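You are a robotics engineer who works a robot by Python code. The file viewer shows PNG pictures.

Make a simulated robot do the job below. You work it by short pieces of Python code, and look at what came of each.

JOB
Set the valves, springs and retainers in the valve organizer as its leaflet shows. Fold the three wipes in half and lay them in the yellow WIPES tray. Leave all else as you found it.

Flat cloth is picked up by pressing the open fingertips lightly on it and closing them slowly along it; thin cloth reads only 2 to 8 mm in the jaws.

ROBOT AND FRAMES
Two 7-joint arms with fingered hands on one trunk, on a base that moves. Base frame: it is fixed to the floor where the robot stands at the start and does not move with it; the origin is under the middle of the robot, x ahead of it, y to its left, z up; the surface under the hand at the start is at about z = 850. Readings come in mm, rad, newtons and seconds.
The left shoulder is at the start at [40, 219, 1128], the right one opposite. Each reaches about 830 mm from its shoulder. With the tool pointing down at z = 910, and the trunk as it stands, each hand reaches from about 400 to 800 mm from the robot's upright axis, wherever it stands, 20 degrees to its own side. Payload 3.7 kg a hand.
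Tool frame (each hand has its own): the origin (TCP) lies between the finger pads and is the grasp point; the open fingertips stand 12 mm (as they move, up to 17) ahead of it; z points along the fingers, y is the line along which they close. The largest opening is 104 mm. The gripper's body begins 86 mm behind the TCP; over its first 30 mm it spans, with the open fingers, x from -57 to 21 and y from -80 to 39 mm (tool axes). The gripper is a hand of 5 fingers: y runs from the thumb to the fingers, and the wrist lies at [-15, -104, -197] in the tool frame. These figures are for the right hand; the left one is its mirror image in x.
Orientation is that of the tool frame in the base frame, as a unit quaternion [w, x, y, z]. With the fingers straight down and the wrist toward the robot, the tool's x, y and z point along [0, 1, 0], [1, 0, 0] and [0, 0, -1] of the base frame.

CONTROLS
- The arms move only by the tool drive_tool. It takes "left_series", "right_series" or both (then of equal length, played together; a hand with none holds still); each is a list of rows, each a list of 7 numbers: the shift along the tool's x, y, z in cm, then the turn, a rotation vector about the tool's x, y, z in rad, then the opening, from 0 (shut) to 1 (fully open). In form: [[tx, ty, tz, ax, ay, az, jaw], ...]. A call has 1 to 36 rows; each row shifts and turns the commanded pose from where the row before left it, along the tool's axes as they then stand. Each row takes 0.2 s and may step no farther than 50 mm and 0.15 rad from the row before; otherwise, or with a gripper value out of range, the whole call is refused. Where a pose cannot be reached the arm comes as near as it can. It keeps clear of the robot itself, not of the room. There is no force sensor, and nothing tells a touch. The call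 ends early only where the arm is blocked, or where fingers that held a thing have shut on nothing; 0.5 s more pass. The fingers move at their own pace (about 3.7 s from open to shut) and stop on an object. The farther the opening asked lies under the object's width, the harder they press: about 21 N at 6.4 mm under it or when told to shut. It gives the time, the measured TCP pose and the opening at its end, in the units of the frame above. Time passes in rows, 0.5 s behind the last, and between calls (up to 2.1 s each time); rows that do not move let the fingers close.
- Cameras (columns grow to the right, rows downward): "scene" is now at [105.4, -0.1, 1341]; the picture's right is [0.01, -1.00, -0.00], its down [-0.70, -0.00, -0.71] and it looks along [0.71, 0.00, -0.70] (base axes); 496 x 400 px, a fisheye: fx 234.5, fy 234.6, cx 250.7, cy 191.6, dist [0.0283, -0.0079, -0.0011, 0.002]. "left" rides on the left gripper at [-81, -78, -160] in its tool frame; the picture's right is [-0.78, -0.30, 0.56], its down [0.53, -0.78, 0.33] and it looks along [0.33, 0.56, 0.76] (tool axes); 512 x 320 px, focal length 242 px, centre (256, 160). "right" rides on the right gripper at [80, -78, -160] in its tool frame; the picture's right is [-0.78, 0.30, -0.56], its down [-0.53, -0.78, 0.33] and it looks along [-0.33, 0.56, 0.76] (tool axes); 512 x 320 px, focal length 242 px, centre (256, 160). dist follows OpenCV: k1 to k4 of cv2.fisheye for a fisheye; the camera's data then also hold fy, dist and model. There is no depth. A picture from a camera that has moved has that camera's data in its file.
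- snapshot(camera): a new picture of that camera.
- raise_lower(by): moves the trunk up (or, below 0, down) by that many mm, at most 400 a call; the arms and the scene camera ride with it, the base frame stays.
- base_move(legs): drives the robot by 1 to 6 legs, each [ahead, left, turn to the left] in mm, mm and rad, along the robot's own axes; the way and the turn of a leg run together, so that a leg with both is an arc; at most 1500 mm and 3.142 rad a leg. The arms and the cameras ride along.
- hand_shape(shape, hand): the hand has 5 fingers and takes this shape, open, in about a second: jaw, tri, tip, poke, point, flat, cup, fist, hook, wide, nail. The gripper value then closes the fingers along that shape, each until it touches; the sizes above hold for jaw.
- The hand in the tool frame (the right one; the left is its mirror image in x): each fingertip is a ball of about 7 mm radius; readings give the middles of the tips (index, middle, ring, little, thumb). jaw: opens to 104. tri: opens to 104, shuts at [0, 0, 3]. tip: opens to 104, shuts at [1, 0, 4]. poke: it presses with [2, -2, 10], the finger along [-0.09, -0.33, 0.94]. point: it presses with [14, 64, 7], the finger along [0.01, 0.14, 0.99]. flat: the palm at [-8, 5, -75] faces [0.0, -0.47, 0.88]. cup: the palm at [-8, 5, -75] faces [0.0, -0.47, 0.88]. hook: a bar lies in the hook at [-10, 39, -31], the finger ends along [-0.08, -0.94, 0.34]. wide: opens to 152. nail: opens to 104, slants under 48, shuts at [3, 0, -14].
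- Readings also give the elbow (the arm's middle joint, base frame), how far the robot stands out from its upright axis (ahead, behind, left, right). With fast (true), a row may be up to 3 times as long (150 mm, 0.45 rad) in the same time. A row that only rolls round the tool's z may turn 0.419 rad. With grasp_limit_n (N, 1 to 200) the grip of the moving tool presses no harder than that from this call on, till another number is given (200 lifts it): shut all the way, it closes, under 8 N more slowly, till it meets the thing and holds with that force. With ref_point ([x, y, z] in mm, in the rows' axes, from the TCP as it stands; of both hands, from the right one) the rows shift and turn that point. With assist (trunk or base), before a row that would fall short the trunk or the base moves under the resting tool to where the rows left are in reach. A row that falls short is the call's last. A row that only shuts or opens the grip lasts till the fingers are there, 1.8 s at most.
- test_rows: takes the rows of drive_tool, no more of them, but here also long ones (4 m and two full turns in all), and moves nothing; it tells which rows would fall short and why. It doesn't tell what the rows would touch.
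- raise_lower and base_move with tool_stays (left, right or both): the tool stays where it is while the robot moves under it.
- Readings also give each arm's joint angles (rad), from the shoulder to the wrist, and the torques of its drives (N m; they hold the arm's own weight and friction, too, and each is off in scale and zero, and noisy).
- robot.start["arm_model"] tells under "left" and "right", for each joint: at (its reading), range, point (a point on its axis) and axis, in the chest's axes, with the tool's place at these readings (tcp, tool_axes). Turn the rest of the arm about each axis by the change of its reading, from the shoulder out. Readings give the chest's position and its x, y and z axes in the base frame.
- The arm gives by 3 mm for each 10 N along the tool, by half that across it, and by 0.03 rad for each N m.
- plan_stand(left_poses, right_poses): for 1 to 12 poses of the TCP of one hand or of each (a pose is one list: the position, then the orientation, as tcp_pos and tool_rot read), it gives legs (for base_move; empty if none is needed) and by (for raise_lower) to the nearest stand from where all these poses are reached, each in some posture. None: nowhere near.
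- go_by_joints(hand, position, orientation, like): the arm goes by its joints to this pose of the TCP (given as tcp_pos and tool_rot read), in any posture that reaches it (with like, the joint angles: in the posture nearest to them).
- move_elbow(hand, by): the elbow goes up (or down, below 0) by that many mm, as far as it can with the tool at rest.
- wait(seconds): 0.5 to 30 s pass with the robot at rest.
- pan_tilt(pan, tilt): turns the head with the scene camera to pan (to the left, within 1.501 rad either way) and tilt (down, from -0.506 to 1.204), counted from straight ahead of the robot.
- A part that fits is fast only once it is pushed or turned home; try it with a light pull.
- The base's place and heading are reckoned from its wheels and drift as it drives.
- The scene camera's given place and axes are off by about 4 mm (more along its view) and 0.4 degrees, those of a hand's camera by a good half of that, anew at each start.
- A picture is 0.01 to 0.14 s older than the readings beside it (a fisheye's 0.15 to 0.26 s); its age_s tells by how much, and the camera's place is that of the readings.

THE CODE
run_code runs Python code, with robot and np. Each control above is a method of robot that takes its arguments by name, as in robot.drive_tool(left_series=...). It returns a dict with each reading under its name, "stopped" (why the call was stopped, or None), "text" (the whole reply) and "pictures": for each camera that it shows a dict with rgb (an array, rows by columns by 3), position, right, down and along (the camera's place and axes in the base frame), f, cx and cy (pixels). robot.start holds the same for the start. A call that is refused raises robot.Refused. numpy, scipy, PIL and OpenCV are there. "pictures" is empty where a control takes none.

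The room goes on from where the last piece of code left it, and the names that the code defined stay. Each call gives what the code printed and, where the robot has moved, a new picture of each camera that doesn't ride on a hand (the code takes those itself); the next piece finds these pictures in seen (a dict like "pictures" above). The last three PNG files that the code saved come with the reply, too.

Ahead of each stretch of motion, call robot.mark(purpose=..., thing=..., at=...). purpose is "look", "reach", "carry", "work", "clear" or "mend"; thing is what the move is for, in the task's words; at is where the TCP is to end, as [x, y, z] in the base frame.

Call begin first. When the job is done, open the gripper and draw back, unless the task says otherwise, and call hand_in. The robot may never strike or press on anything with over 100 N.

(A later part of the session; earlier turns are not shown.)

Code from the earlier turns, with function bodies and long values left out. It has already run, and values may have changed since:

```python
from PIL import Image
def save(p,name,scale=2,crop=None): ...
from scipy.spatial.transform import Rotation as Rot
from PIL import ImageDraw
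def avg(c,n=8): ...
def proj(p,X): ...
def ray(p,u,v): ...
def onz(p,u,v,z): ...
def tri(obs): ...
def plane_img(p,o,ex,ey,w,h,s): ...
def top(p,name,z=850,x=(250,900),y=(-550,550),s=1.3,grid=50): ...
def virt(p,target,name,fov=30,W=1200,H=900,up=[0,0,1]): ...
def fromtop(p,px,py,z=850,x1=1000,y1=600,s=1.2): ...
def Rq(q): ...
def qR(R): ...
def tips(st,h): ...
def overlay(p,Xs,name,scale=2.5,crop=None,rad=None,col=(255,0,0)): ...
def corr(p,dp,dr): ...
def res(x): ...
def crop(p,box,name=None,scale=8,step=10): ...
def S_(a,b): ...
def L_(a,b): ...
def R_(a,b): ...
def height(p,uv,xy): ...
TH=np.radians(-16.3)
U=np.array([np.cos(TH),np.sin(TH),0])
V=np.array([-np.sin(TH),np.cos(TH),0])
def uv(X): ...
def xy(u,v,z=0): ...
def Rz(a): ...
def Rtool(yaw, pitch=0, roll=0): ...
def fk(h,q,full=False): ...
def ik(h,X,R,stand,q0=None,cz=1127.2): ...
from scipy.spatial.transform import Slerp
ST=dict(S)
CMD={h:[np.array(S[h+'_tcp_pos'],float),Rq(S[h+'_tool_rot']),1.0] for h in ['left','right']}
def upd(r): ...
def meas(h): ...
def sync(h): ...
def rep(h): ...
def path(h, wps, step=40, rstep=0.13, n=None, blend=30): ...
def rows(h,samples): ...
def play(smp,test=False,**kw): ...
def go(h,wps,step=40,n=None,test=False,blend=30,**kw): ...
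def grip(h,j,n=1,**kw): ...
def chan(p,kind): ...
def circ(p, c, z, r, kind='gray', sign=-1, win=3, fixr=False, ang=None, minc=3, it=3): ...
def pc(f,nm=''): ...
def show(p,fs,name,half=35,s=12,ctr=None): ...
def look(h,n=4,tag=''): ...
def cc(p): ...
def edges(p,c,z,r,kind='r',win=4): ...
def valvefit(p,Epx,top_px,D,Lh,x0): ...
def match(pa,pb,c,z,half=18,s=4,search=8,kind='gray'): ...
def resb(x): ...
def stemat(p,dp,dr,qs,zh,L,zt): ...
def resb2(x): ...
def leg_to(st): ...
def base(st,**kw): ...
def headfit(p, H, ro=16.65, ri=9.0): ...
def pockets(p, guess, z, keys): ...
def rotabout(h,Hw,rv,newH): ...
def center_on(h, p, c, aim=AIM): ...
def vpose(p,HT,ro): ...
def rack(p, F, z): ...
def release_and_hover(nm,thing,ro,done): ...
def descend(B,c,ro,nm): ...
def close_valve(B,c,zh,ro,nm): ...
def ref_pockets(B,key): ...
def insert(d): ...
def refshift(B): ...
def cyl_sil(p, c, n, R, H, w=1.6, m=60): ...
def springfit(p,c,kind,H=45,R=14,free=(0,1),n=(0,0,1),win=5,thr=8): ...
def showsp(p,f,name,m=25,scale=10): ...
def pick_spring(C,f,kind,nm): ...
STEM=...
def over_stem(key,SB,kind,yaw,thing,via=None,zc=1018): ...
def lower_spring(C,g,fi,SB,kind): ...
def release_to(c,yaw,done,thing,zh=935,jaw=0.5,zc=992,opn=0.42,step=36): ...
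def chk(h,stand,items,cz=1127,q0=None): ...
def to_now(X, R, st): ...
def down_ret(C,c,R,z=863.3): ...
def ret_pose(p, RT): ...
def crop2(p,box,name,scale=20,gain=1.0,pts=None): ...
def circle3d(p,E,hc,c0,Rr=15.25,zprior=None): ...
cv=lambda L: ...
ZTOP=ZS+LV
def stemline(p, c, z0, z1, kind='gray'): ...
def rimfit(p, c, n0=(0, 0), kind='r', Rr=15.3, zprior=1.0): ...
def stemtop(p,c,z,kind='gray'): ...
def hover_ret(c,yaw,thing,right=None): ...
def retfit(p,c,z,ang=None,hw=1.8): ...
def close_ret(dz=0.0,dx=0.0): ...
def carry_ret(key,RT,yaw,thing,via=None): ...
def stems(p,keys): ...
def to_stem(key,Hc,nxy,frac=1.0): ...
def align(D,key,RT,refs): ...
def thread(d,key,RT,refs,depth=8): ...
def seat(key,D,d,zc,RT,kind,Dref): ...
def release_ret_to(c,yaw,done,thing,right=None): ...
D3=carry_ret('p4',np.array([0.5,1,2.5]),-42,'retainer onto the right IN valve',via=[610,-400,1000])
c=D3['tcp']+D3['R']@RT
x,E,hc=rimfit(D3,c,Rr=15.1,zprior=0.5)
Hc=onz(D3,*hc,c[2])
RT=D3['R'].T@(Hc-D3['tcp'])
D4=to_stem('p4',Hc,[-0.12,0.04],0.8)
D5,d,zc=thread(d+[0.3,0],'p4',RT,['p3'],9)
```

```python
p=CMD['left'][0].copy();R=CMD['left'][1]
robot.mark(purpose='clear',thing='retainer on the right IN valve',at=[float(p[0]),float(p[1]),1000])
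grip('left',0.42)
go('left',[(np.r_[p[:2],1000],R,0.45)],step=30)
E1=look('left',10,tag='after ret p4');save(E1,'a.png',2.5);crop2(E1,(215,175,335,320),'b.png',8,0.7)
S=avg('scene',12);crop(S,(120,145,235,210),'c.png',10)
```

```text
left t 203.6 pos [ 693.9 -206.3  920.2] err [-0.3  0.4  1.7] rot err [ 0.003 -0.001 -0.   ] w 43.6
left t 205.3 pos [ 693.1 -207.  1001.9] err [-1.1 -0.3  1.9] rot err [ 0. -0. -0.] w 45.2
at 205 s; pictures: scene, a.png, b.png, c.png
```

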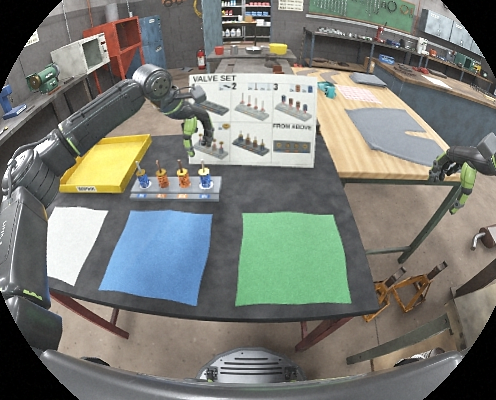

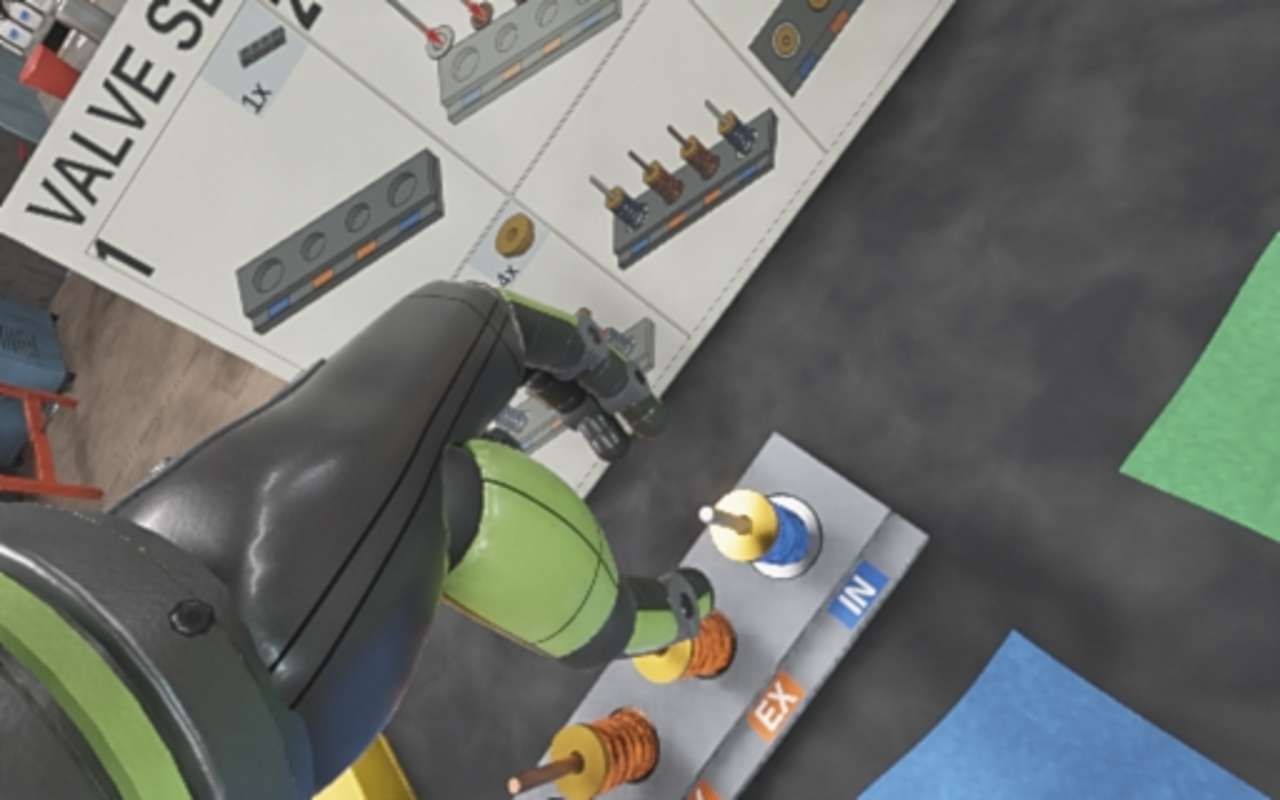

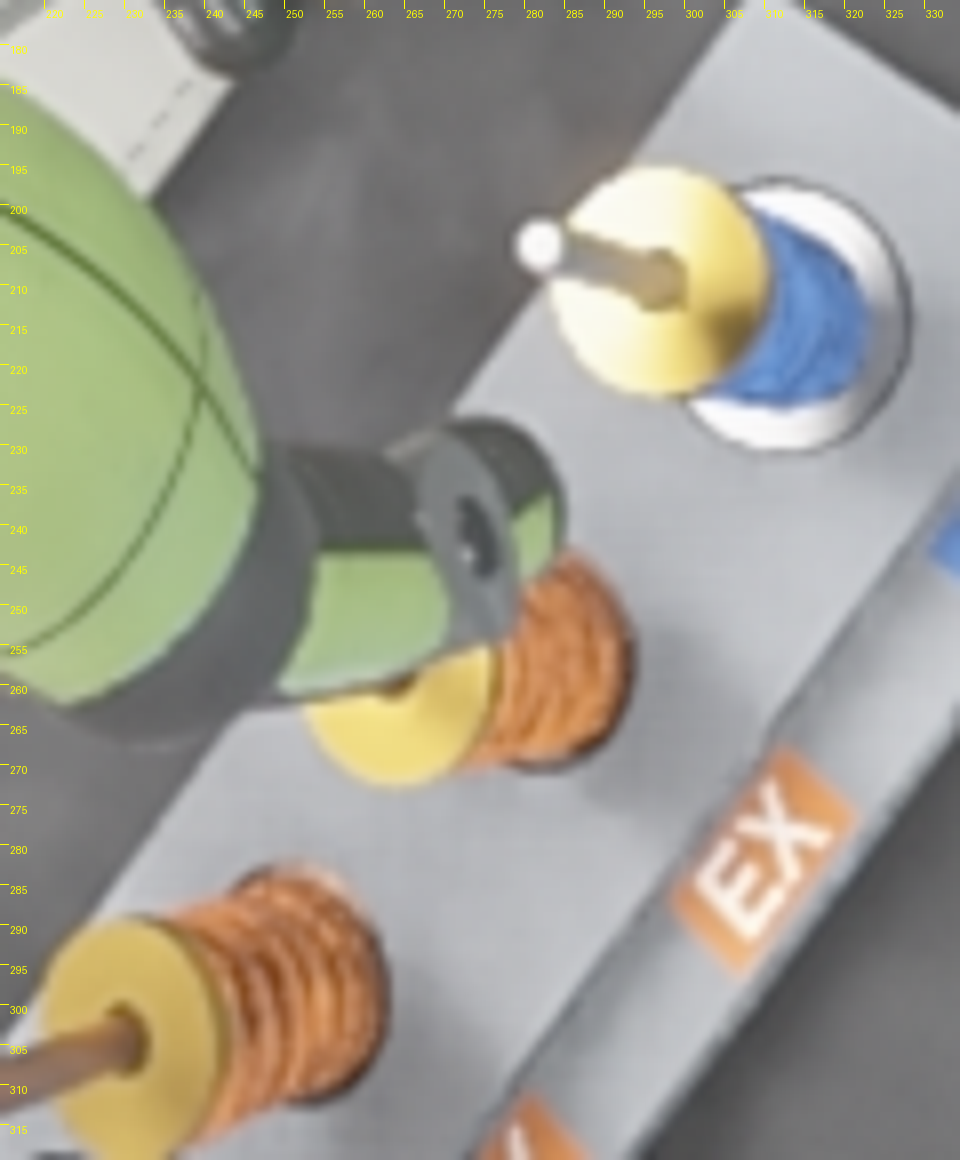

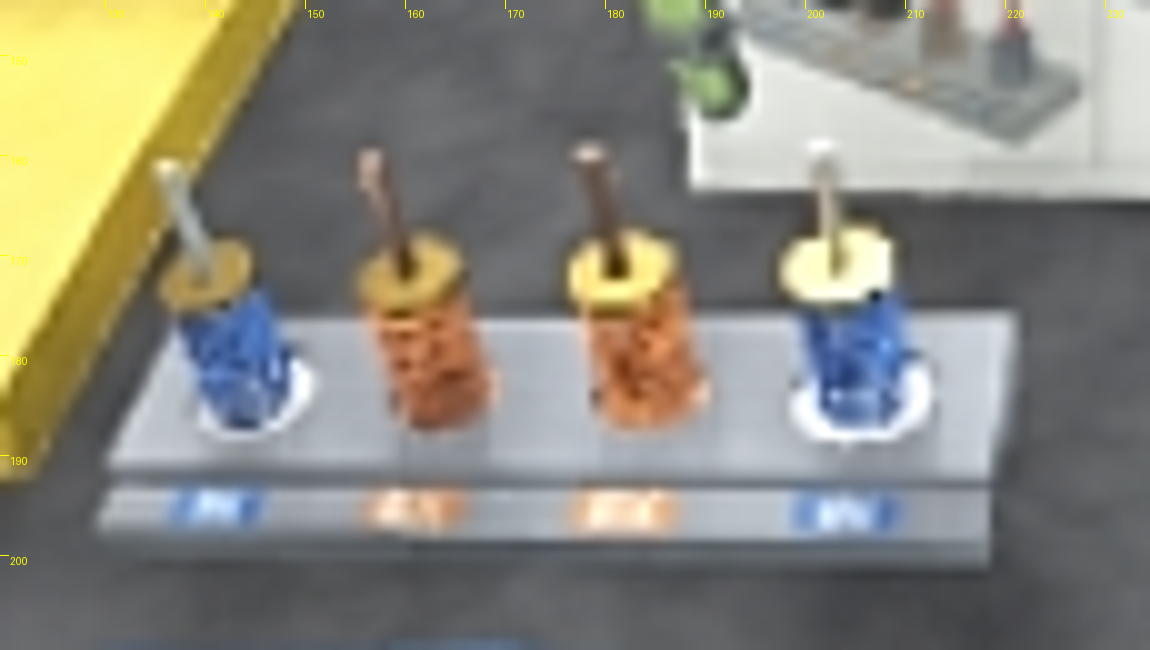

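```python
def retz(p,key):
    ft=circ(p,STEM[key],ZTOP,2.9,'r',win=2,minc=5);best=[]
    for z in np.arange(910,926,1.0):
        f=circ(p,ft['c'],z,15.2,'r',win=2.5)
        best.append((round(float(np.linalg.norm(f['c']-ft['c'])),2),z,f['n']))
    print(key,sorted(best)[:3])
retz(E1,'p4');retz(D3,'p3');retz(D4,'p3')
print({k:v for k,v in ST.items() if k not in('text','pictures')})
```

```text
p4 [(0.16, np.float64(920.0), 72), (0.41, np.float64(921.0), 73), (0.44, np.float64(919.0), 72)]
p3 [(0.32, np.float64(916.0), 82), (0.57, np.float64(917.0), 82), (0.8, np.float64(915.0), 82)]
p3 [(0.28, np.float64(916.0), 56), (0.53, np.float64(917.0), 55), (0.77, np.float64(915.0), 55)]
{'stopped': None, 'clock': 205.3, 'left_tcp_pos': [693.1, -207.0, 1001.9], 'left_tool_rot': [-0.034, 0.912, 0.406, -0.037], 'left_width': 45.2, 'left_shape': 'tri', 'left_fingertips': [[-9.1, 30.4, 3.8], [8.5, 29.5, 3.5], [24.9, -6.6, -56.2], [36.0, -7.9, -62.4], [-0.3, -31.2, 3.1]], 'left_joint angles': [1.646, 0.581, -1.415, 1.319, 1.456, -1.236, 0.311], 'left_joint torques': [15.61, -0.07, 6.73, -0.05, 0.02, 0.58, 0.05], 'left_elbow': [477.2, 103.0, 1147.9], 'right_tcp_pos': [320.9, -648.0, 1064.9], 'right_tool_rot': [-0.001, 0.8, 0.6, -0.001], 'right_width': 72.4, 'right_shape': 'jaw', 'right_fingertips': [[6.2, 43.7, 3.8], [-11.2, 42.9, 4.0], [-26.9, 43.6, -0.8], [-41.7, 45.0, -13.8], [0.0, -44.6, 3.0]], 'right_joint angles': [1.463, 1.632, -0.934, 2.166, -1.606, 1.456, -2.585], 'right_joint torques': [4.51, 1.62, 5.65, -1.22, -0.37, -0.67, -0.07], 'right_elbow': [-40.0, -699.0, 1137.0], 'trunk travel left (down, up)': [-365.0, 107.0], 'robot x, y, heading': [73.2, -172.1, -0.279], 'stands out': [680.0, 370.0, 450.0, 600.0], 'chest position': [71.8, -173.9, 1123.9], 'chest axes': [[0.9614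, -0.275, -0.0015], [0.275, 0.9614, 0.0011], [0.0012, -0.0015, 1.0]], 'head pan, tilt': [0.005, 0.775], 'arm_model': {'left': {'at': [1.59453, 0.66061, -1.102, 1.78914, 1.10427, -1.71897, 0.9807], 'range': [[-1.15192, 2.96706], [-0.40143, 2.56563], [-2.56563, 2.56563], [0.03491, 2.51327], [-2.86234, 2.86234], [-2.00713, 2.00713], [-3.00197, 3.00197]], 'point': [[37.7, 151.1, 0.6], [37.7, 219.7, 0.6], [112.8, 278.0, 2.5], [298.8, 400.2, 16.2], [349.5, 332.3, 60.9], [419.6, 168.9, 150.6], [453.0, 169.2, 106.9]], 'axis': [[0.0, -1.0, 0.0005], [-0.0258, 0.0005, 0.9997], [-0.7893, -0.6136, -0.0201], [0.3001, -0.3571, -0.8845], [-0.352, 0.8204, -0.4506], [-0.6569, -0.5595, -0.5054], [-0.6075, -0.0042, 0.7943]], 'slides': [False, False, False, False, False, False, False], 'tcp': [525.5, 154.7, -45.9], 'tool_axes': [[-0.0055, 1.0, 0.0011], [1.0, 0.0055, 0.0072], [0.0072, 0.0012, -1.0]]}, 'right': {'at': [1.55195, 1.02433, -1.05715, 2.17677, -1.87466, 1.69576, -2.09282], 'range': [[-1.15192, 2.96706], [-0.40143, 2.56563], [-2.56563, 2.56563], [0.03491, 2.51327], [-2.86234, 2.86234], [-2.00713, 2.00713], [-3.00197, 3.00197]], 'point': [[37.7, -150.1, 0.7], [37.7, -218.6, 0.8], [87.2, -299.9, 0.0], [217.6, -480.6, 7.7], [264.9, -409.0, 50.3], [329.1, -238.0, 129.6], [361.9, -237.9, 85.5]], 'axis': [[0.0, -1.0, 0.0005], [-0.0167, -0.0005, -0.9999], [0.5196, -0.8544, -0.0083], [-0.4051, -0.2549, 0.878], [0.3223, 0.8589, 0.3981], [-0.6952, 0.5002, -0.5163], [0.5973, 0.0025, -0.802]], 'slides': [False, False, False, False, False, False, False], 'tcp': [432.4, -222.4, -68.2], 'tool_axes': [[-0.0001, 1.0, 0.0031], [1.0, 0.0001, -0.0056], [-0.0056, 0.0031, -1.0]]}}, "left joints allow a turn about the tool's z of": [1.047, -1.92], "right joints allow a turn about the tool's z of": [0.873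, -0.175]}
at 205 s; pictures: none, as the robot has not moved
```

```python
def topuv(p,name,z,u=(330,1050),v=(-450,620),s=1.3,grid=50):
    im=Image.fromarray(plane_img(p,xy(u[1],v[1],z),-V,-U,v[1]-v[0],u[1]-u[0],s))
    d=ImageDraw.Draw(im,'RGBA')
    if grid:
        for gx in range(int(np.ceil(u[0]/grid))*grid,int(u[1])+1,grid):
            d.line([(0,(u[1]-gx)*s),(im.width,(u[1]-gx)*s)],fill=(255,255,255,60)); d.text((2,(u[1]-gx)*s),str(gx),fill=(255,0,255))
        for gy in range(int(np.ceil(v[0]/grid))*grid,int(v[1])+1,grid):
            d.line([((v[1]-gy)*s,0),((v[1]-gy)*s,im.height)],fill=(255,255,255,60)); d.text(((v[1]-gy)*s+2,2),str(gy),fill=(255,0,255))
    if name: im.save(name)
    return im
S=avg('scene',12);topuv(S,'a.png',851)
RP0=look('right',8,tag='parked');save(RP0,'b.png',2.5)
topuv(S,'c.png',851,(350,660),(-410,-90),3.5,20)
```

```text
at 205 s; pictures: a.png, b.png, c.png
```

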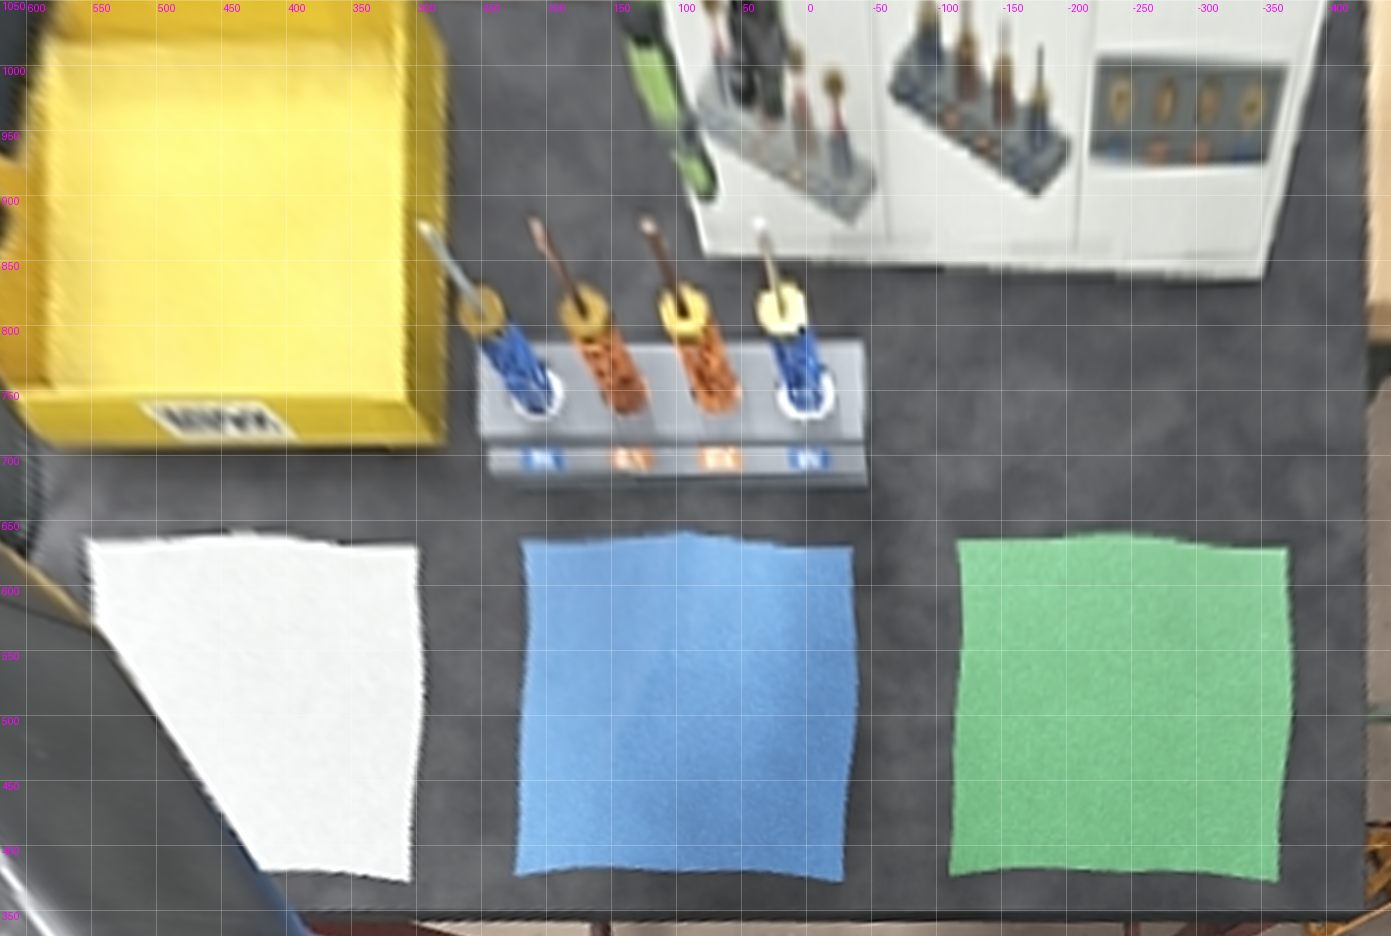

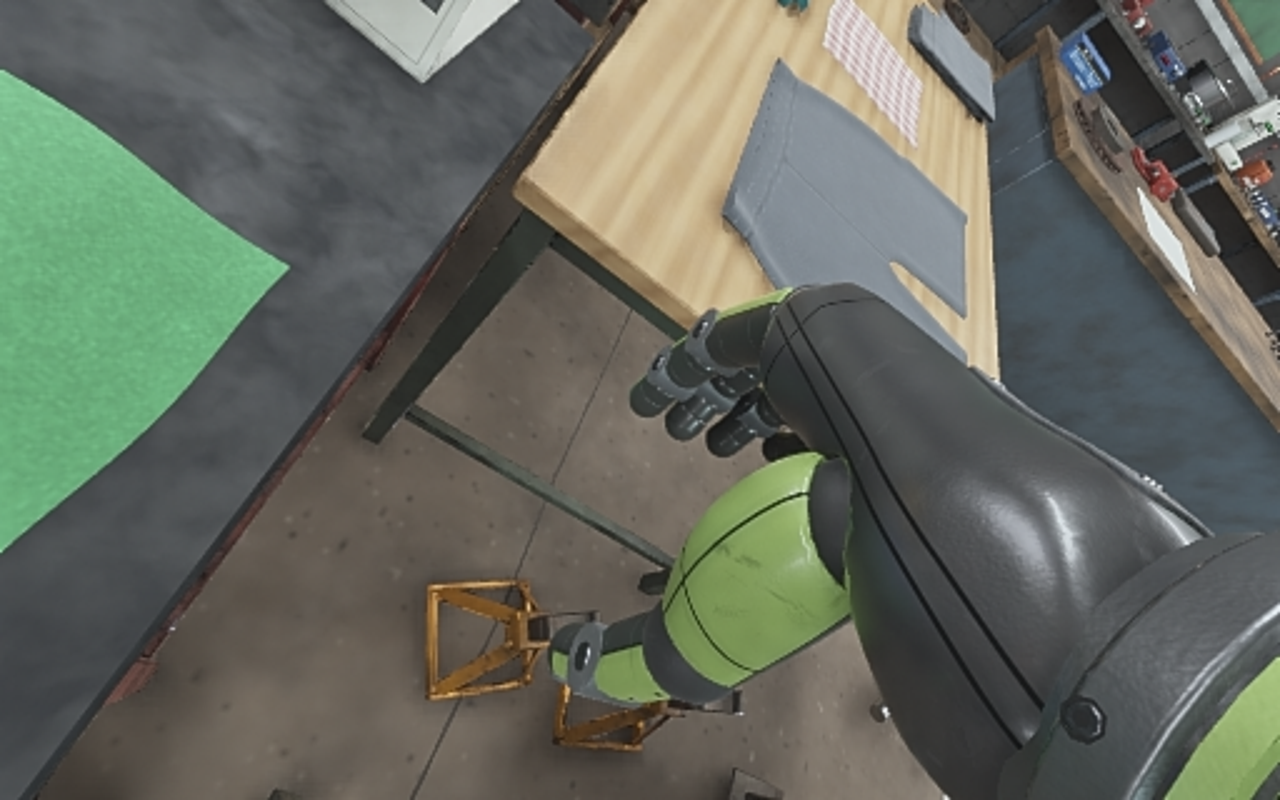

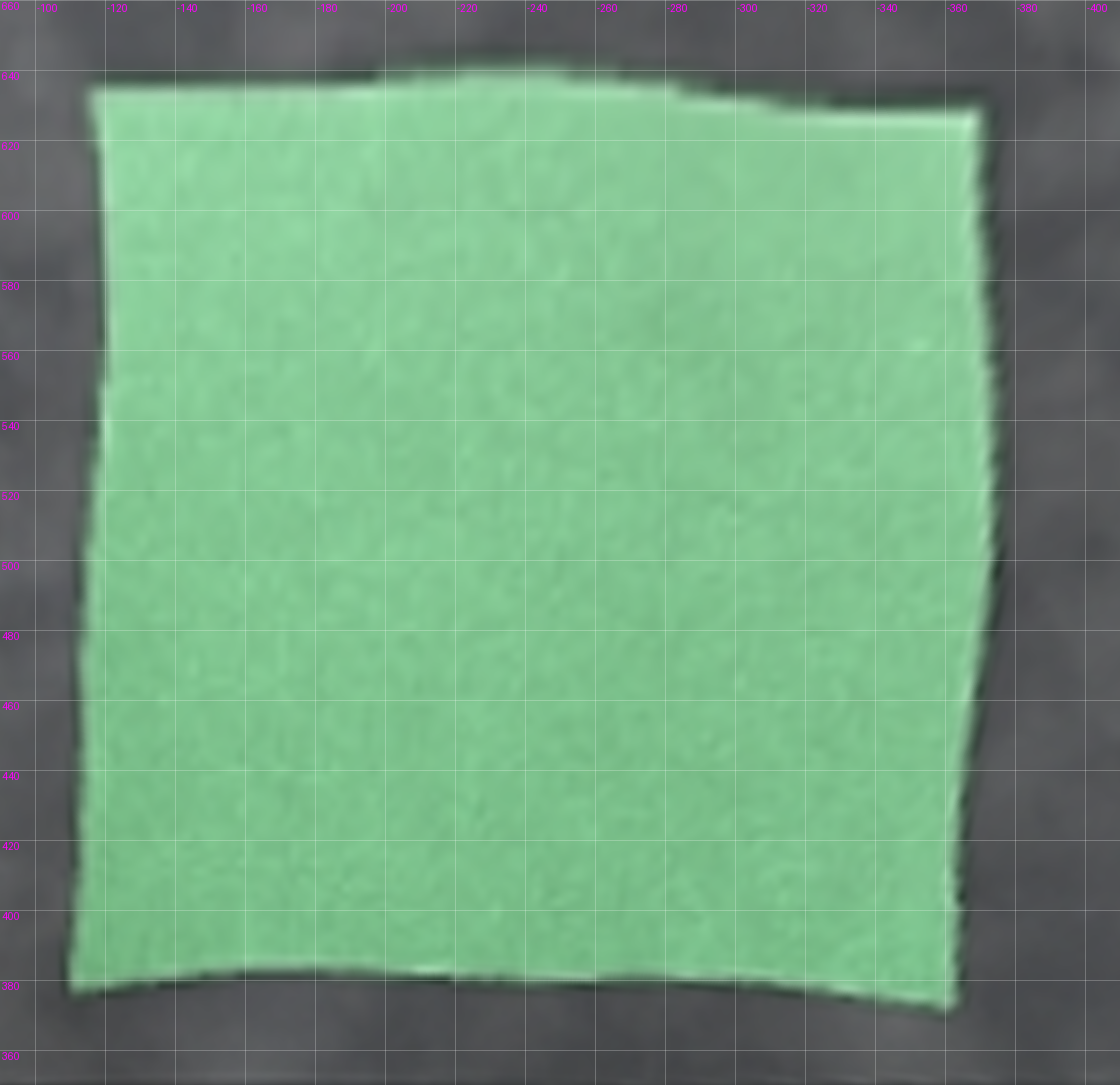

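```python
print('FL by left cam',[uv(onz(E1,447.6,187.6,z)).round(1) for z in (853.5,856,858)])
print('FR by right cam',[uv(onz(RP0,115.6,106.5,z)).round(1) for z in (845,850,855)])
THD=np.degrees(TH)
def pair(cu,cv_,ang,z,half=106,yaw=5,roll=3,pitch=0.8,dzr=0):
    # poses of both hands on a line through (cu,cv_) turned by ang (deg) from v
    a=np.radians(ang);d=np.array([-np.sin(a),np.cos(a)])
    L=xy(cu+d[0]*half,cv_+d[1]*half,z);Rr=xy(cu-d[0]*half,cv_-d[1]*half,z+dzr)
    return {'left':(L,Rtool(THD+ang-yaw,pitch,-roll)),'right':(Rr,Rtool(THD+ang+yaw,pitch,roll))}
def longtest(wps):
    a={}
    for h in ('left','right'):
        a[h+'_series']=rows(h,[(w[h][0],w[h][1],0.62) for w in wps])
    print(robot.test_rows(**a)['text'])
for yaw,roll in ((0,0),(3,2),(5,3),(8,4)):
    print(yaw,roll);P=pair(500,-240,-1.3,866,yaw=yaw,roll=roll)
    print('cam gap',np.linalg.norm((P['left'][0]+P['left'][1]@[-81,-78,-160])-(P['right'][0]+P['right'][1]@[80,-78,-160])).round(1))
    longtest([pair(500,-240,-1.3,1000,half=140,yaw=yaw,roll=roll),P,pair(500,-240,-1.3,1030,yaw=yaw,roll=roll)])
```

```text
FL by left cam [array([ 628.4, -116.8]), array([ 628.5, -116.2]), array([ 628.5, -115.7])]
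FR by right cam [array([ 620. , -363.7]), array([ 617.3, -364.9]), array([ 614.5, -366. ])]
0 0
cam gap 51.0
every row is in reach
left fingertips at the last pose, as now bent (base frame): [[470.0, -288.0, 1027.0], [475.0, -272.0, 1027.0], [444.0, -244.0, 1087.0], [446.0, -233.0, 1093.0], [414.0, -261.0, 1028.0]]
right fingertips at the last pose, as now bent (base frame): [[423.0, -480.0, 1027.0], [418.0, -497.0, 1027.0], [414.0, -512.0, 1031.0], [410.0, -527.0, 1044.0], [337.0, -459.0, 1026.0]]
3 2
cam gap 70.9
every row is in reach
left fingertips at the last pose, as now bent (base frame): [[469.0, -289.0, 1028.0], [475.0, -273.0, 1027.0], [446.0, -242.0, 1086.0], [449.0, -232.0, 1092.0], [415.0, -259.0, 1028.0]]
right fingertips at the last pose, as now bent (base frame): [[423.0, -478.0, 1027.0], [419.0, -494.0, 1026.0], [416.0, -510.0, 1030.0], [413.0, -525.0, 1042.0], [337.0, -462.0, 1026.0]]
5 3
cam gap 82.5
every row is in reach
left fingertips at the last pose, as now bent (base frame): [[468.0, -290.0, 1028.0], [475.0, -274.0, 1027.0], [447.0, -242.0, 1086.0], [451.0, -231.0, 1091.0], [415.0, -258.0, 1028.0]]
right fingertips at the last pose, as now bent (base frame): [[423.0, -476.0, 1027.0], [420.0, -493.0, 1026.0], [417.0, -509.0, 1029.0], [414.0, -524.0, 1042.0], [336.0, -463.0, 1027.0]]
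8 4
cam gap 97.4
every row is in reach
left fingertips at the last pose, as now bent (base frame): [[467.0, -291.0, 1028.0], [474.0, -276.0, 1027.0], [449.0, -241.0, 1085.0], [453.0, -230.0, 1090.0], [416.0, -257.0, 1028.0]]
right fingertips at the last pose, as now bent (base frame): [[424.0, -474.0, 1027.0], [421.0, -491.0, 1026.0], [419.0, -507.0, 1029.0], [417.0, -523.0, 1041.0], [336.0, -465.0, 1026.0]]
at 205 s; pictures: scene
```

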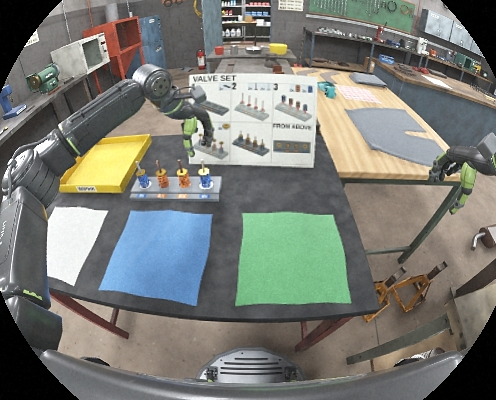

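```python
P=pair(496,-238,-1.3,920,half=110)
robot.mark(purpose='reach',thing='green wipe, middle of both side edges',at=[float(a) for a in pair(496,-238,-1.3,866)['left'][0]])
upd(robot.hand_shape(shape='tri',hand='right'));sync('right');CMD['right'][2]=1.0
JO=0.62
n=11
sm={'left':path('left',[(xy(600,-75,995),None,0.55),(P['left'][0],P['left'][1],JO)],n=n,blend=60),
    'right':path('right',[(xy(492,-390,990),None,0.75),(P['right'][0],P['right'][1],JO)],n=n,blend=60)}
# spread the left hand's turn over the whole way
sl=Slerp([0,1],Rot.from_matrix([CMD['left'][1],P['left'][1]]));sr=Slerp([0,1],Rot.from_matrix([CMD['right'][1],P['right'][1]]))
f=np.minimum(1,(np.arange(1,n+1))/(n-1))
sm['left']=[(a[0],sl(t).as_matrix(),a[2]) for a,t in zip(sm['left'],f)];sm['right']=[(a[0],sr(t).as_matrix(),a[2]) for a,t in zip(sm['right'],f)]
play(sm)
HL=look('left',8,'green hover');HR=look('right',8,'green hover');save(HL,'a.png',2.5);save(HR,'b.png',2.5)
print(ST['left_fingertips'],ST['right_fingertips'],ST['left_elbow'],ST['right_elbow'])
```

```text
left t 208.8 pos [ 441.9 -263.2  920.8] err [-0.6 -0.4  0.8] rot err [ 0.005 -0.003 -0.001] w 63.8
right t 208.8 pos [ 376.9 -471.1  920.4] err [0.9 1.4 0.4] rot err [ 0.003 -0.003 -0.003] w 67.8
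[[-8.9, 39.0, 3.5], [7.2, 38.6, 4.0], [24.9, -6.6, -56.2], [36.0, -7.9, -62.4], [-0.4, -39.7, 3.3]] [[8.1, 40.5, 3.5], [-8.7, 38.8, 3.6], [-25.2, -6.8, -54.6], [-36.4, -8.0, -61.8], [-0.2, -40.0, 4.7]] [484.9, 63.0, 1123.8] [91.2, -706.0, 1086.0]
at 209 s; pictures: scene, a.png, b.png
```

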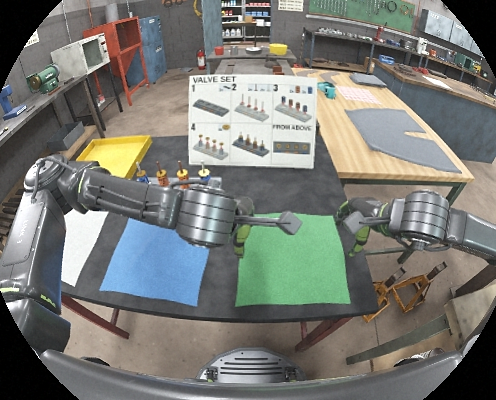

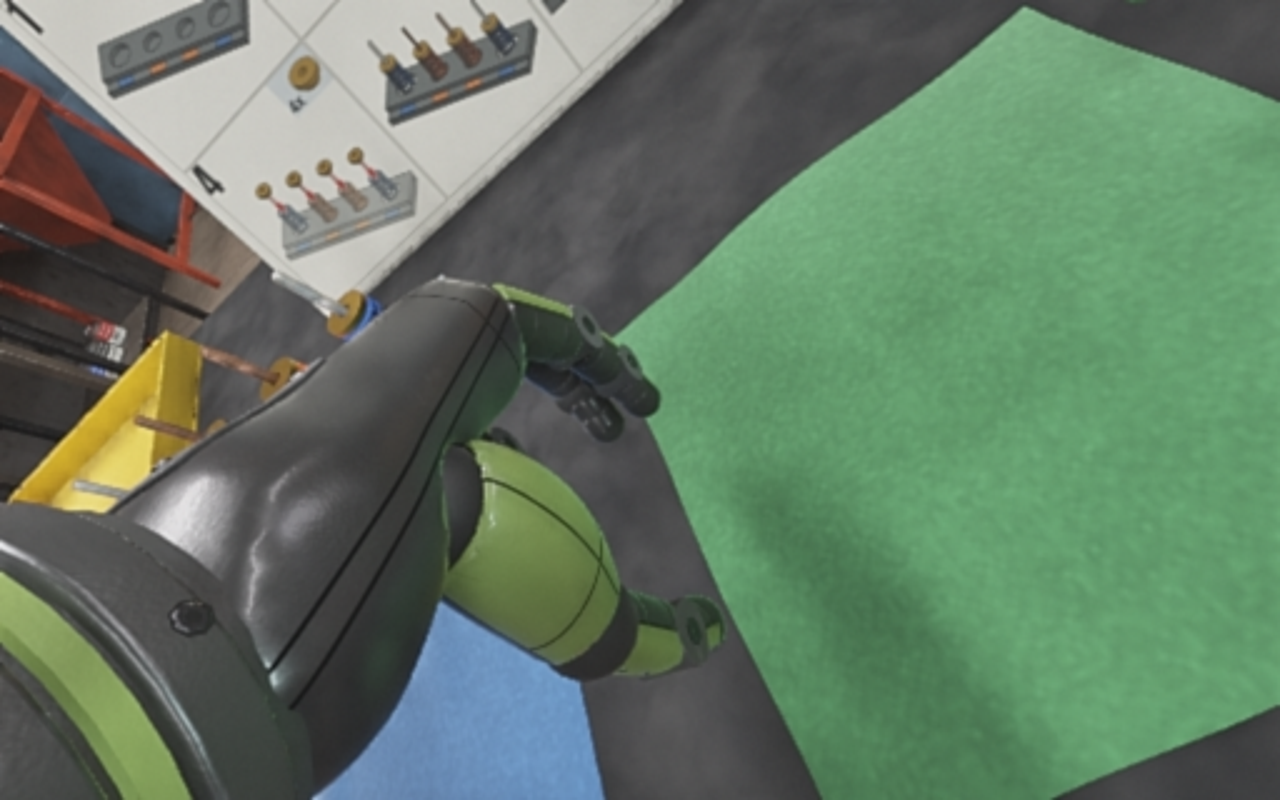

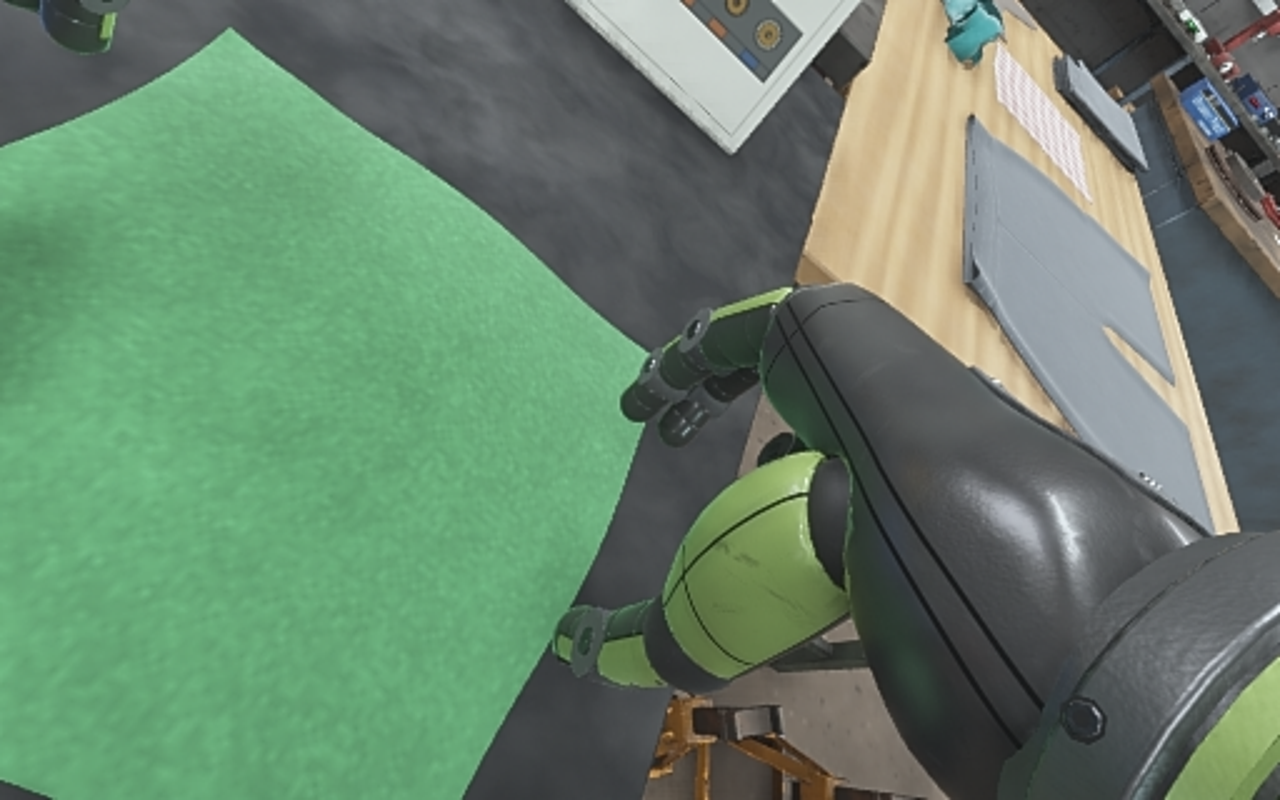

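```python
q=lambda a,b:(a/2.5-.5,b/2.5-.5)
print('leaflet corner (right cam)',tri([(RP0,*q(421,83)),(HR,*q(730,155))]))
print('FR (right cam)',tri([(RP0,*q(290,267)),(HR,*q(661,360))]))
print('FL (left cam)',tri([(E1,*q(1120,470)),(HL,*q(612,340))]))
topuv(HL,'a.png',855,(350,660),(-410,-90),3,20);topuv(HR,'b.png',850,(350,660),(-410,-90),3,20)
def tipov(p,h,name,box,s=8):
    im=Image.fromarray(p['rgb']).crop(box).resize(((box[2]-box[0])*s,(box[3]-box[1])*s),Image.BICUBIC);im=Image.fromarray((255*(np.array(im)/255.)**0.6).astype(np.uint8));d=ImageDraw.Draw(im)
    for t in p['tips'][[0,1,4]]:
        X=p['tcp']+p['R']@t;c=proj(p,X);r=7*p['f']/np.dot(X-p['position'],p['along']);c=(np.array(c).ravel()+.5-box[:2])*s
        d.ellipse([c[0]-r*s,c[1]-r*s,c[0]+r*s,c[1]+r*s],outline=(255,0,0))
    return im
a=tipov(HL,'left',None,(220,130,310,280),6);b=tipov(HR,'right',None,(205,130,295,280),6);im=Image.new('RGB',(1080,900));im.paste(a,(0,0));im.paste(b,(540,0));im.save('c.png')
```

```text
leaflet corner (right cam) (array([ 692.5937, -559.1292,  844.7605]), [1.0, 1.0])
FR (right cam) (array([ 497.6812, -522.2562,  839.3539]), [0.9, 0.9])
FL (left cam) (array([ 570.9317, -291.9367,  851.5884]), [3.0, 3.0])
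at 209 s; pictures: a.png, b.png, c.png
```

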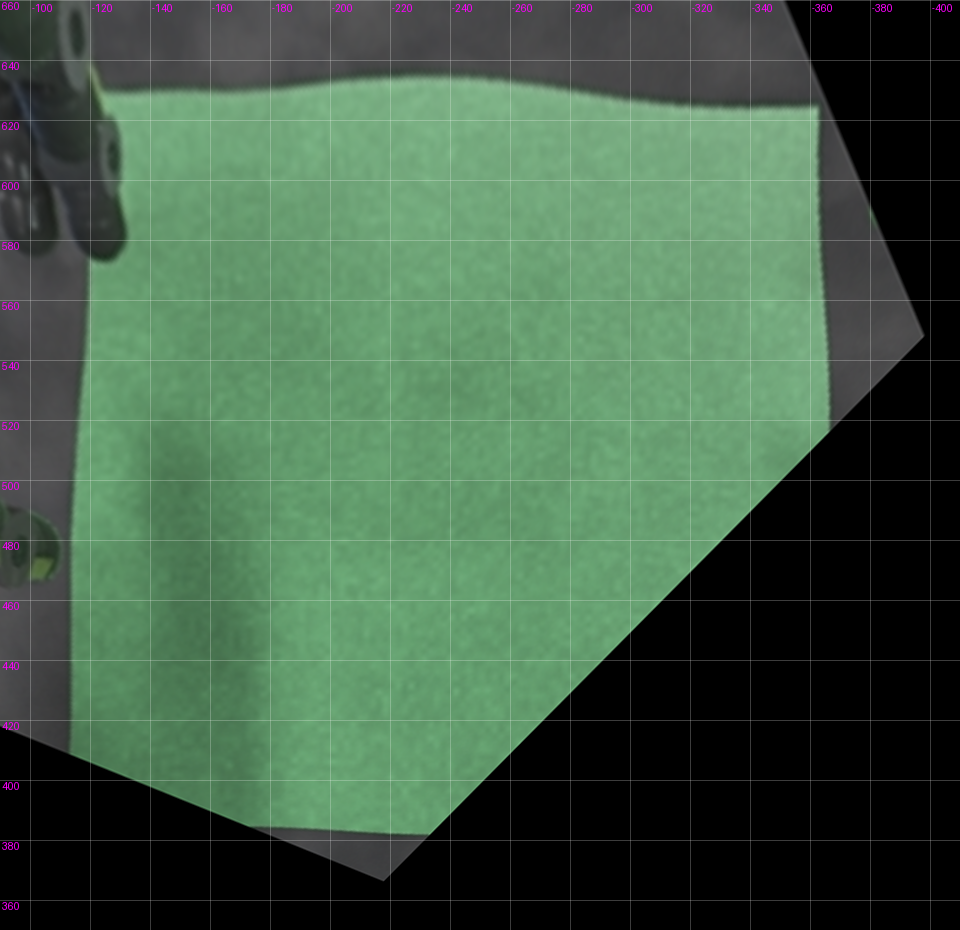

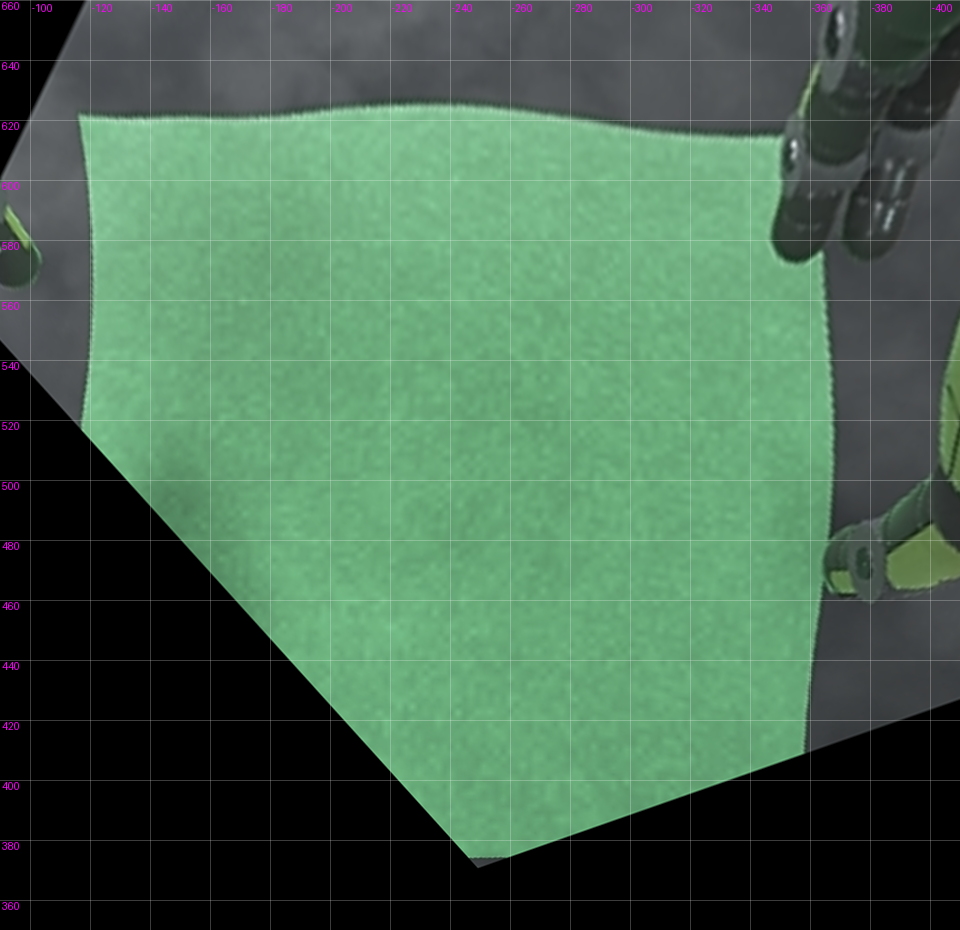

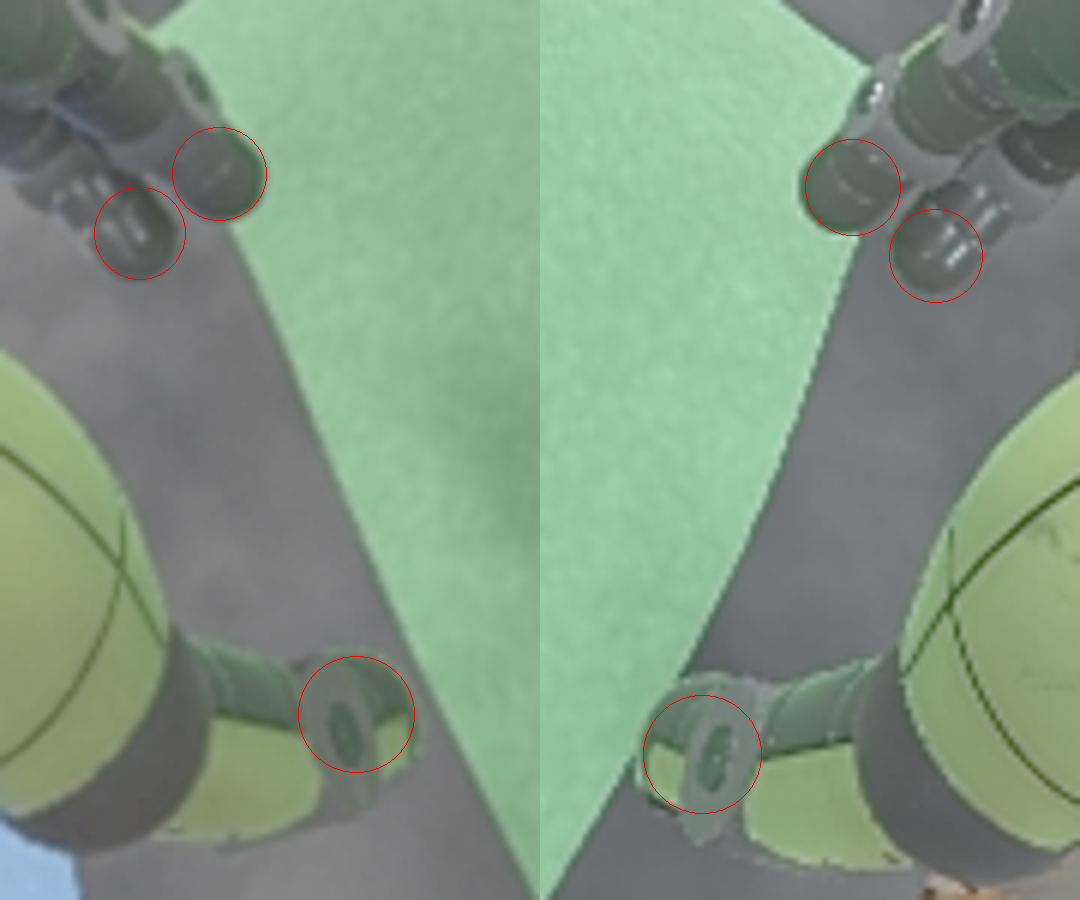

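```python
def err(h): return meas(h)[0]-CMD[h][0]
def both(wl,wr,fr,jaw=None,**kw):
    # straight lines to (pos,R); fr = list of (fraction of height, fraction of the rest)
    sm={}
    for h,w in (('left',wl),('right',wr)):
        p=CMD[h][0];sl=Slerp([0,1],Rot.from_matrix([CMD[h][1],w[1]]));t=np.array(w[0],float)
        sm[h]=[(np.r_[p[:2]+(t[:2]-p[:2])*b,p[2]+(t[2]-p[2])*a],sl(b).as_matrix(),CMD[h][2] if jaw is None else jaw) for a,b in fr]
    return play(sm,**kw)
RL=Rtool(THD-1.3-4,0.6,-2.5);RR_=Rtool(THD-1.3+4,0.0,2.5)
wl=(xy(507,-136,865.0),RL);wr=(xy(492.5,-346,860.5),RR_)
DOWN=[(.2,.35),(.5,.75),(.75,1),(.9,1),(.97,1),(1,1)]
both(wl,wr,DOWN)
def st2():
    for h in ('left','right'): print(h,'err',err(h).round(1),'w',ST[h+'_width'],np.array(ST[h+'_fingertips'])[[0,1,4]].tolist(),ST[h+'_joint torques'])
st2()
def pics(tag,box=(176,110,336,300),s=4):
    a=look('left',4,tag);b=look('right',4,tag);W=(box[2]-box[0])*s;H=(box[3]-box[1])*s
    im=Image.new('RGB',(2*W,H))
    for i,p in enumerate((a,b)): im.paste(Image.fromarray(p['rgb']).crop(box).resize((W,H),Image.BICUBIC),(i*W,0))
    im.save('a.png');return a,b
GL,GR=pics('green touch')
```

```text
left t 210.5 pos [ 448.5 -272.3  865.8] err [0.  0.5 0.8] rot err [ 0.002 -0.001  0.   ] w 64.0
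right t 210.5 pos [ 376.9 -469.2  860.5] err [1.3 1.1 0. ] rot err [ 0.    -0.002 -0.001] w 68.0
left err [0.  0.5 0.8] w 64.0 [[-8.9, 39.0, 3.5], [7.2, 38.6, 4.0], [-0.4, -39.7, 3.3]] [11.85, 0.55, 6.05, 1.15, -0.65, -0.08, 0.13]
right err [1.3 1.1 0. ] w 68.0 [[8.6, 38.7, 3.8], [-8.7, 38.8, 3.6], [-0.2, -40.0, 4.7]] [8.18, 3.92, 5.15, 2.84, -0.65, -0.18, 0.0]
at 210 s; pictures: scene, a.png
```

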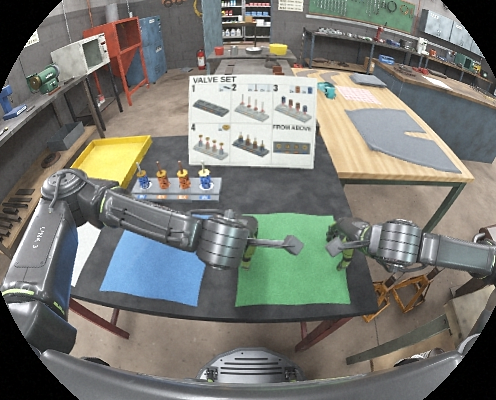

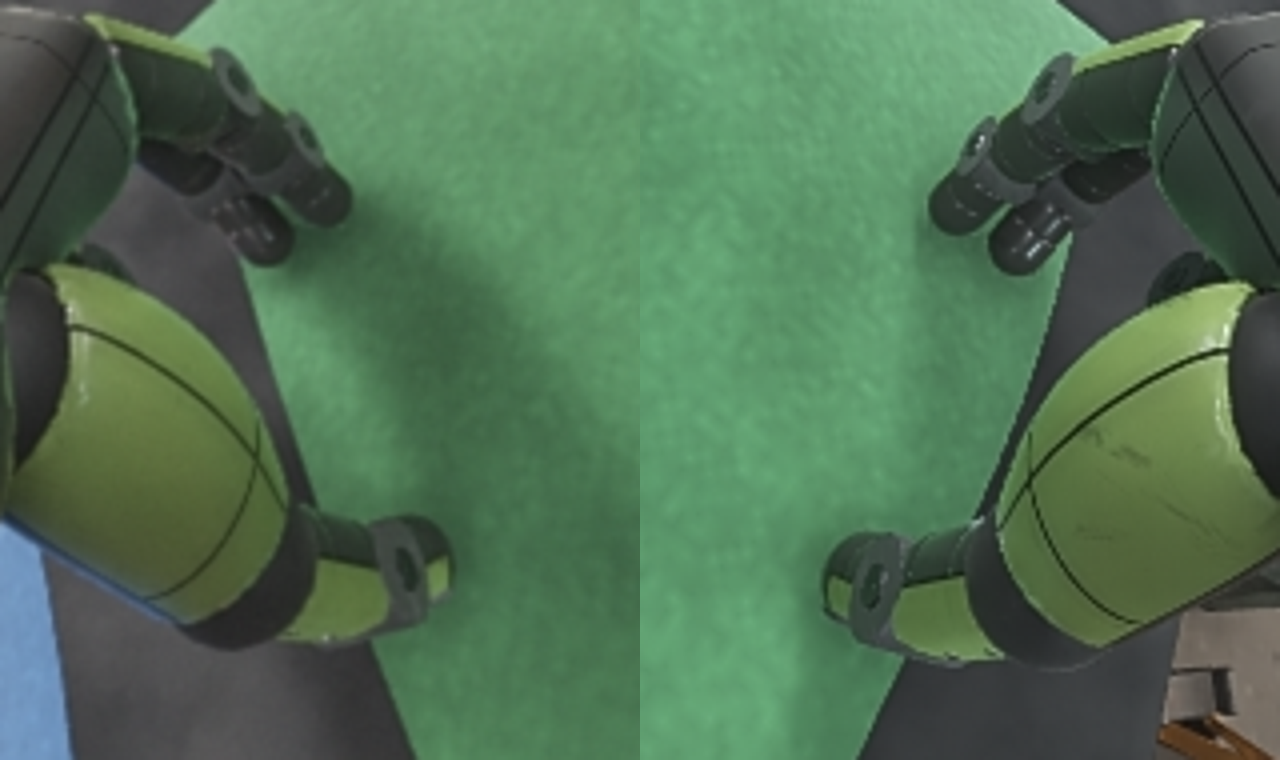

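```python
import cv2
from scipy.ndimage import gaussian_filter
def zsweep(A,B,u,v,zs,s=1.5):
    out=[]
    for z in zs:
        ims=[plane_img(p,xy(u[1],v[1],z),-V,-U,v[1]-v[0],u[1]-u[0],s).astype(np.float32)[...,1] for p in (A,B)]
        ims=[gaussian_filter(i,1.0)-gaussian_filter(i,5) for i in ims]
        m=6;r=cv2.matchTemplate(ims[0],ims[1][m:-m,m:-m],cv2.TM_CCOEFF_NORMED);k=np.unravel_index(r.argmax(),r.shape)
        out.append((float(z),round(float(r.max()),3),(int(k[0])-m,int(k[1])-m),round(float(r[m,m]),3)))
    for o in out: print(o)
zsweep(HL,GL,(470,600),(-250,-160),np.arange(846,860,1.5));print()
zsweep(HR,GR,(460,590),(-320,-230),np.arange(840,855,1.5))
```

```text
(846.0, 0.879, (1, 0), 0.761)
(847.5, 0.893, (1, 0), 0.805)
(849.0, 0.896, (1, 0), 0.843)
(850.5, 0.886, (1, 0), 0.87)
(852.0, 0.886, (0, 0), 0.886)
(853.5, 0.891, (0, 0), 0.891)
(855.0, 0.883, (0, 0), 0.883)
(856.5, 0.859, (0, 0), 0.859)
(858.0, 0.841, (-1, 0), 0.823)
(859.5, 0.842, (-1, -1), 0.774)

(840.0, 0.9, (2, -1), 0.514)
(841.5, 0.898, (2, -1), 0.605)
(843.0, 0.927, (1, -1), 0.694)
(844.5, 0.94, (1, -1), 0.773)
(846.0, 0.925, (1, -1), 0.836)
(847.5, 0.945, (0, -1), 0.876)
(849.0, 0.943, (0, -1), 0.889)
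(850.5, 0.913, (-1, -1), 0.871)
(852.0, 0.924, (-1, -1), 0.823)
(853.5, 0.901, (-1, -1), 0.747)
at 210 s; pictures: none, as the robot has not moved
```

```python
wl=(xy(507,-136,860.5),RL);wr=(xy(492.5,-346,856.5),RR_)
both(wl,wr,[(.6,1),(1,1)]);st2()
```

```text
left t 211.4 pos [ 448.4 -272.7  864.8] err [-0.1  0.1  4.3] rot err [ 0.    -0.005  0.   ] w 64.0
right t 211.4 pos [ 376.4 -469.4  860.1] err [0.8 0.9 3.6] rot err [ 0.003 -0.002 -0.001] w 62.8
left err [-0.1  0.1  4.3] w 64.0 [[-8.9, 39.0, 3.5], [9.4, 39.0, 3.7], [-0.4, -39.7, 3.3]] [10.11, 0.39, 3.48, 0.59, 0.21, -0.29, 0.04]
right err [0.8 0.9 3.6] w 62.8 [[8.6, 38.7, 3.8], [-8.8, 36.6, 4.1], [0.5, -38.7, 2.7]] [5.84, 3.36, 3.31, 2.14, -0.19, 0.1, -0.13]
at 211 s; pictures: scene
```

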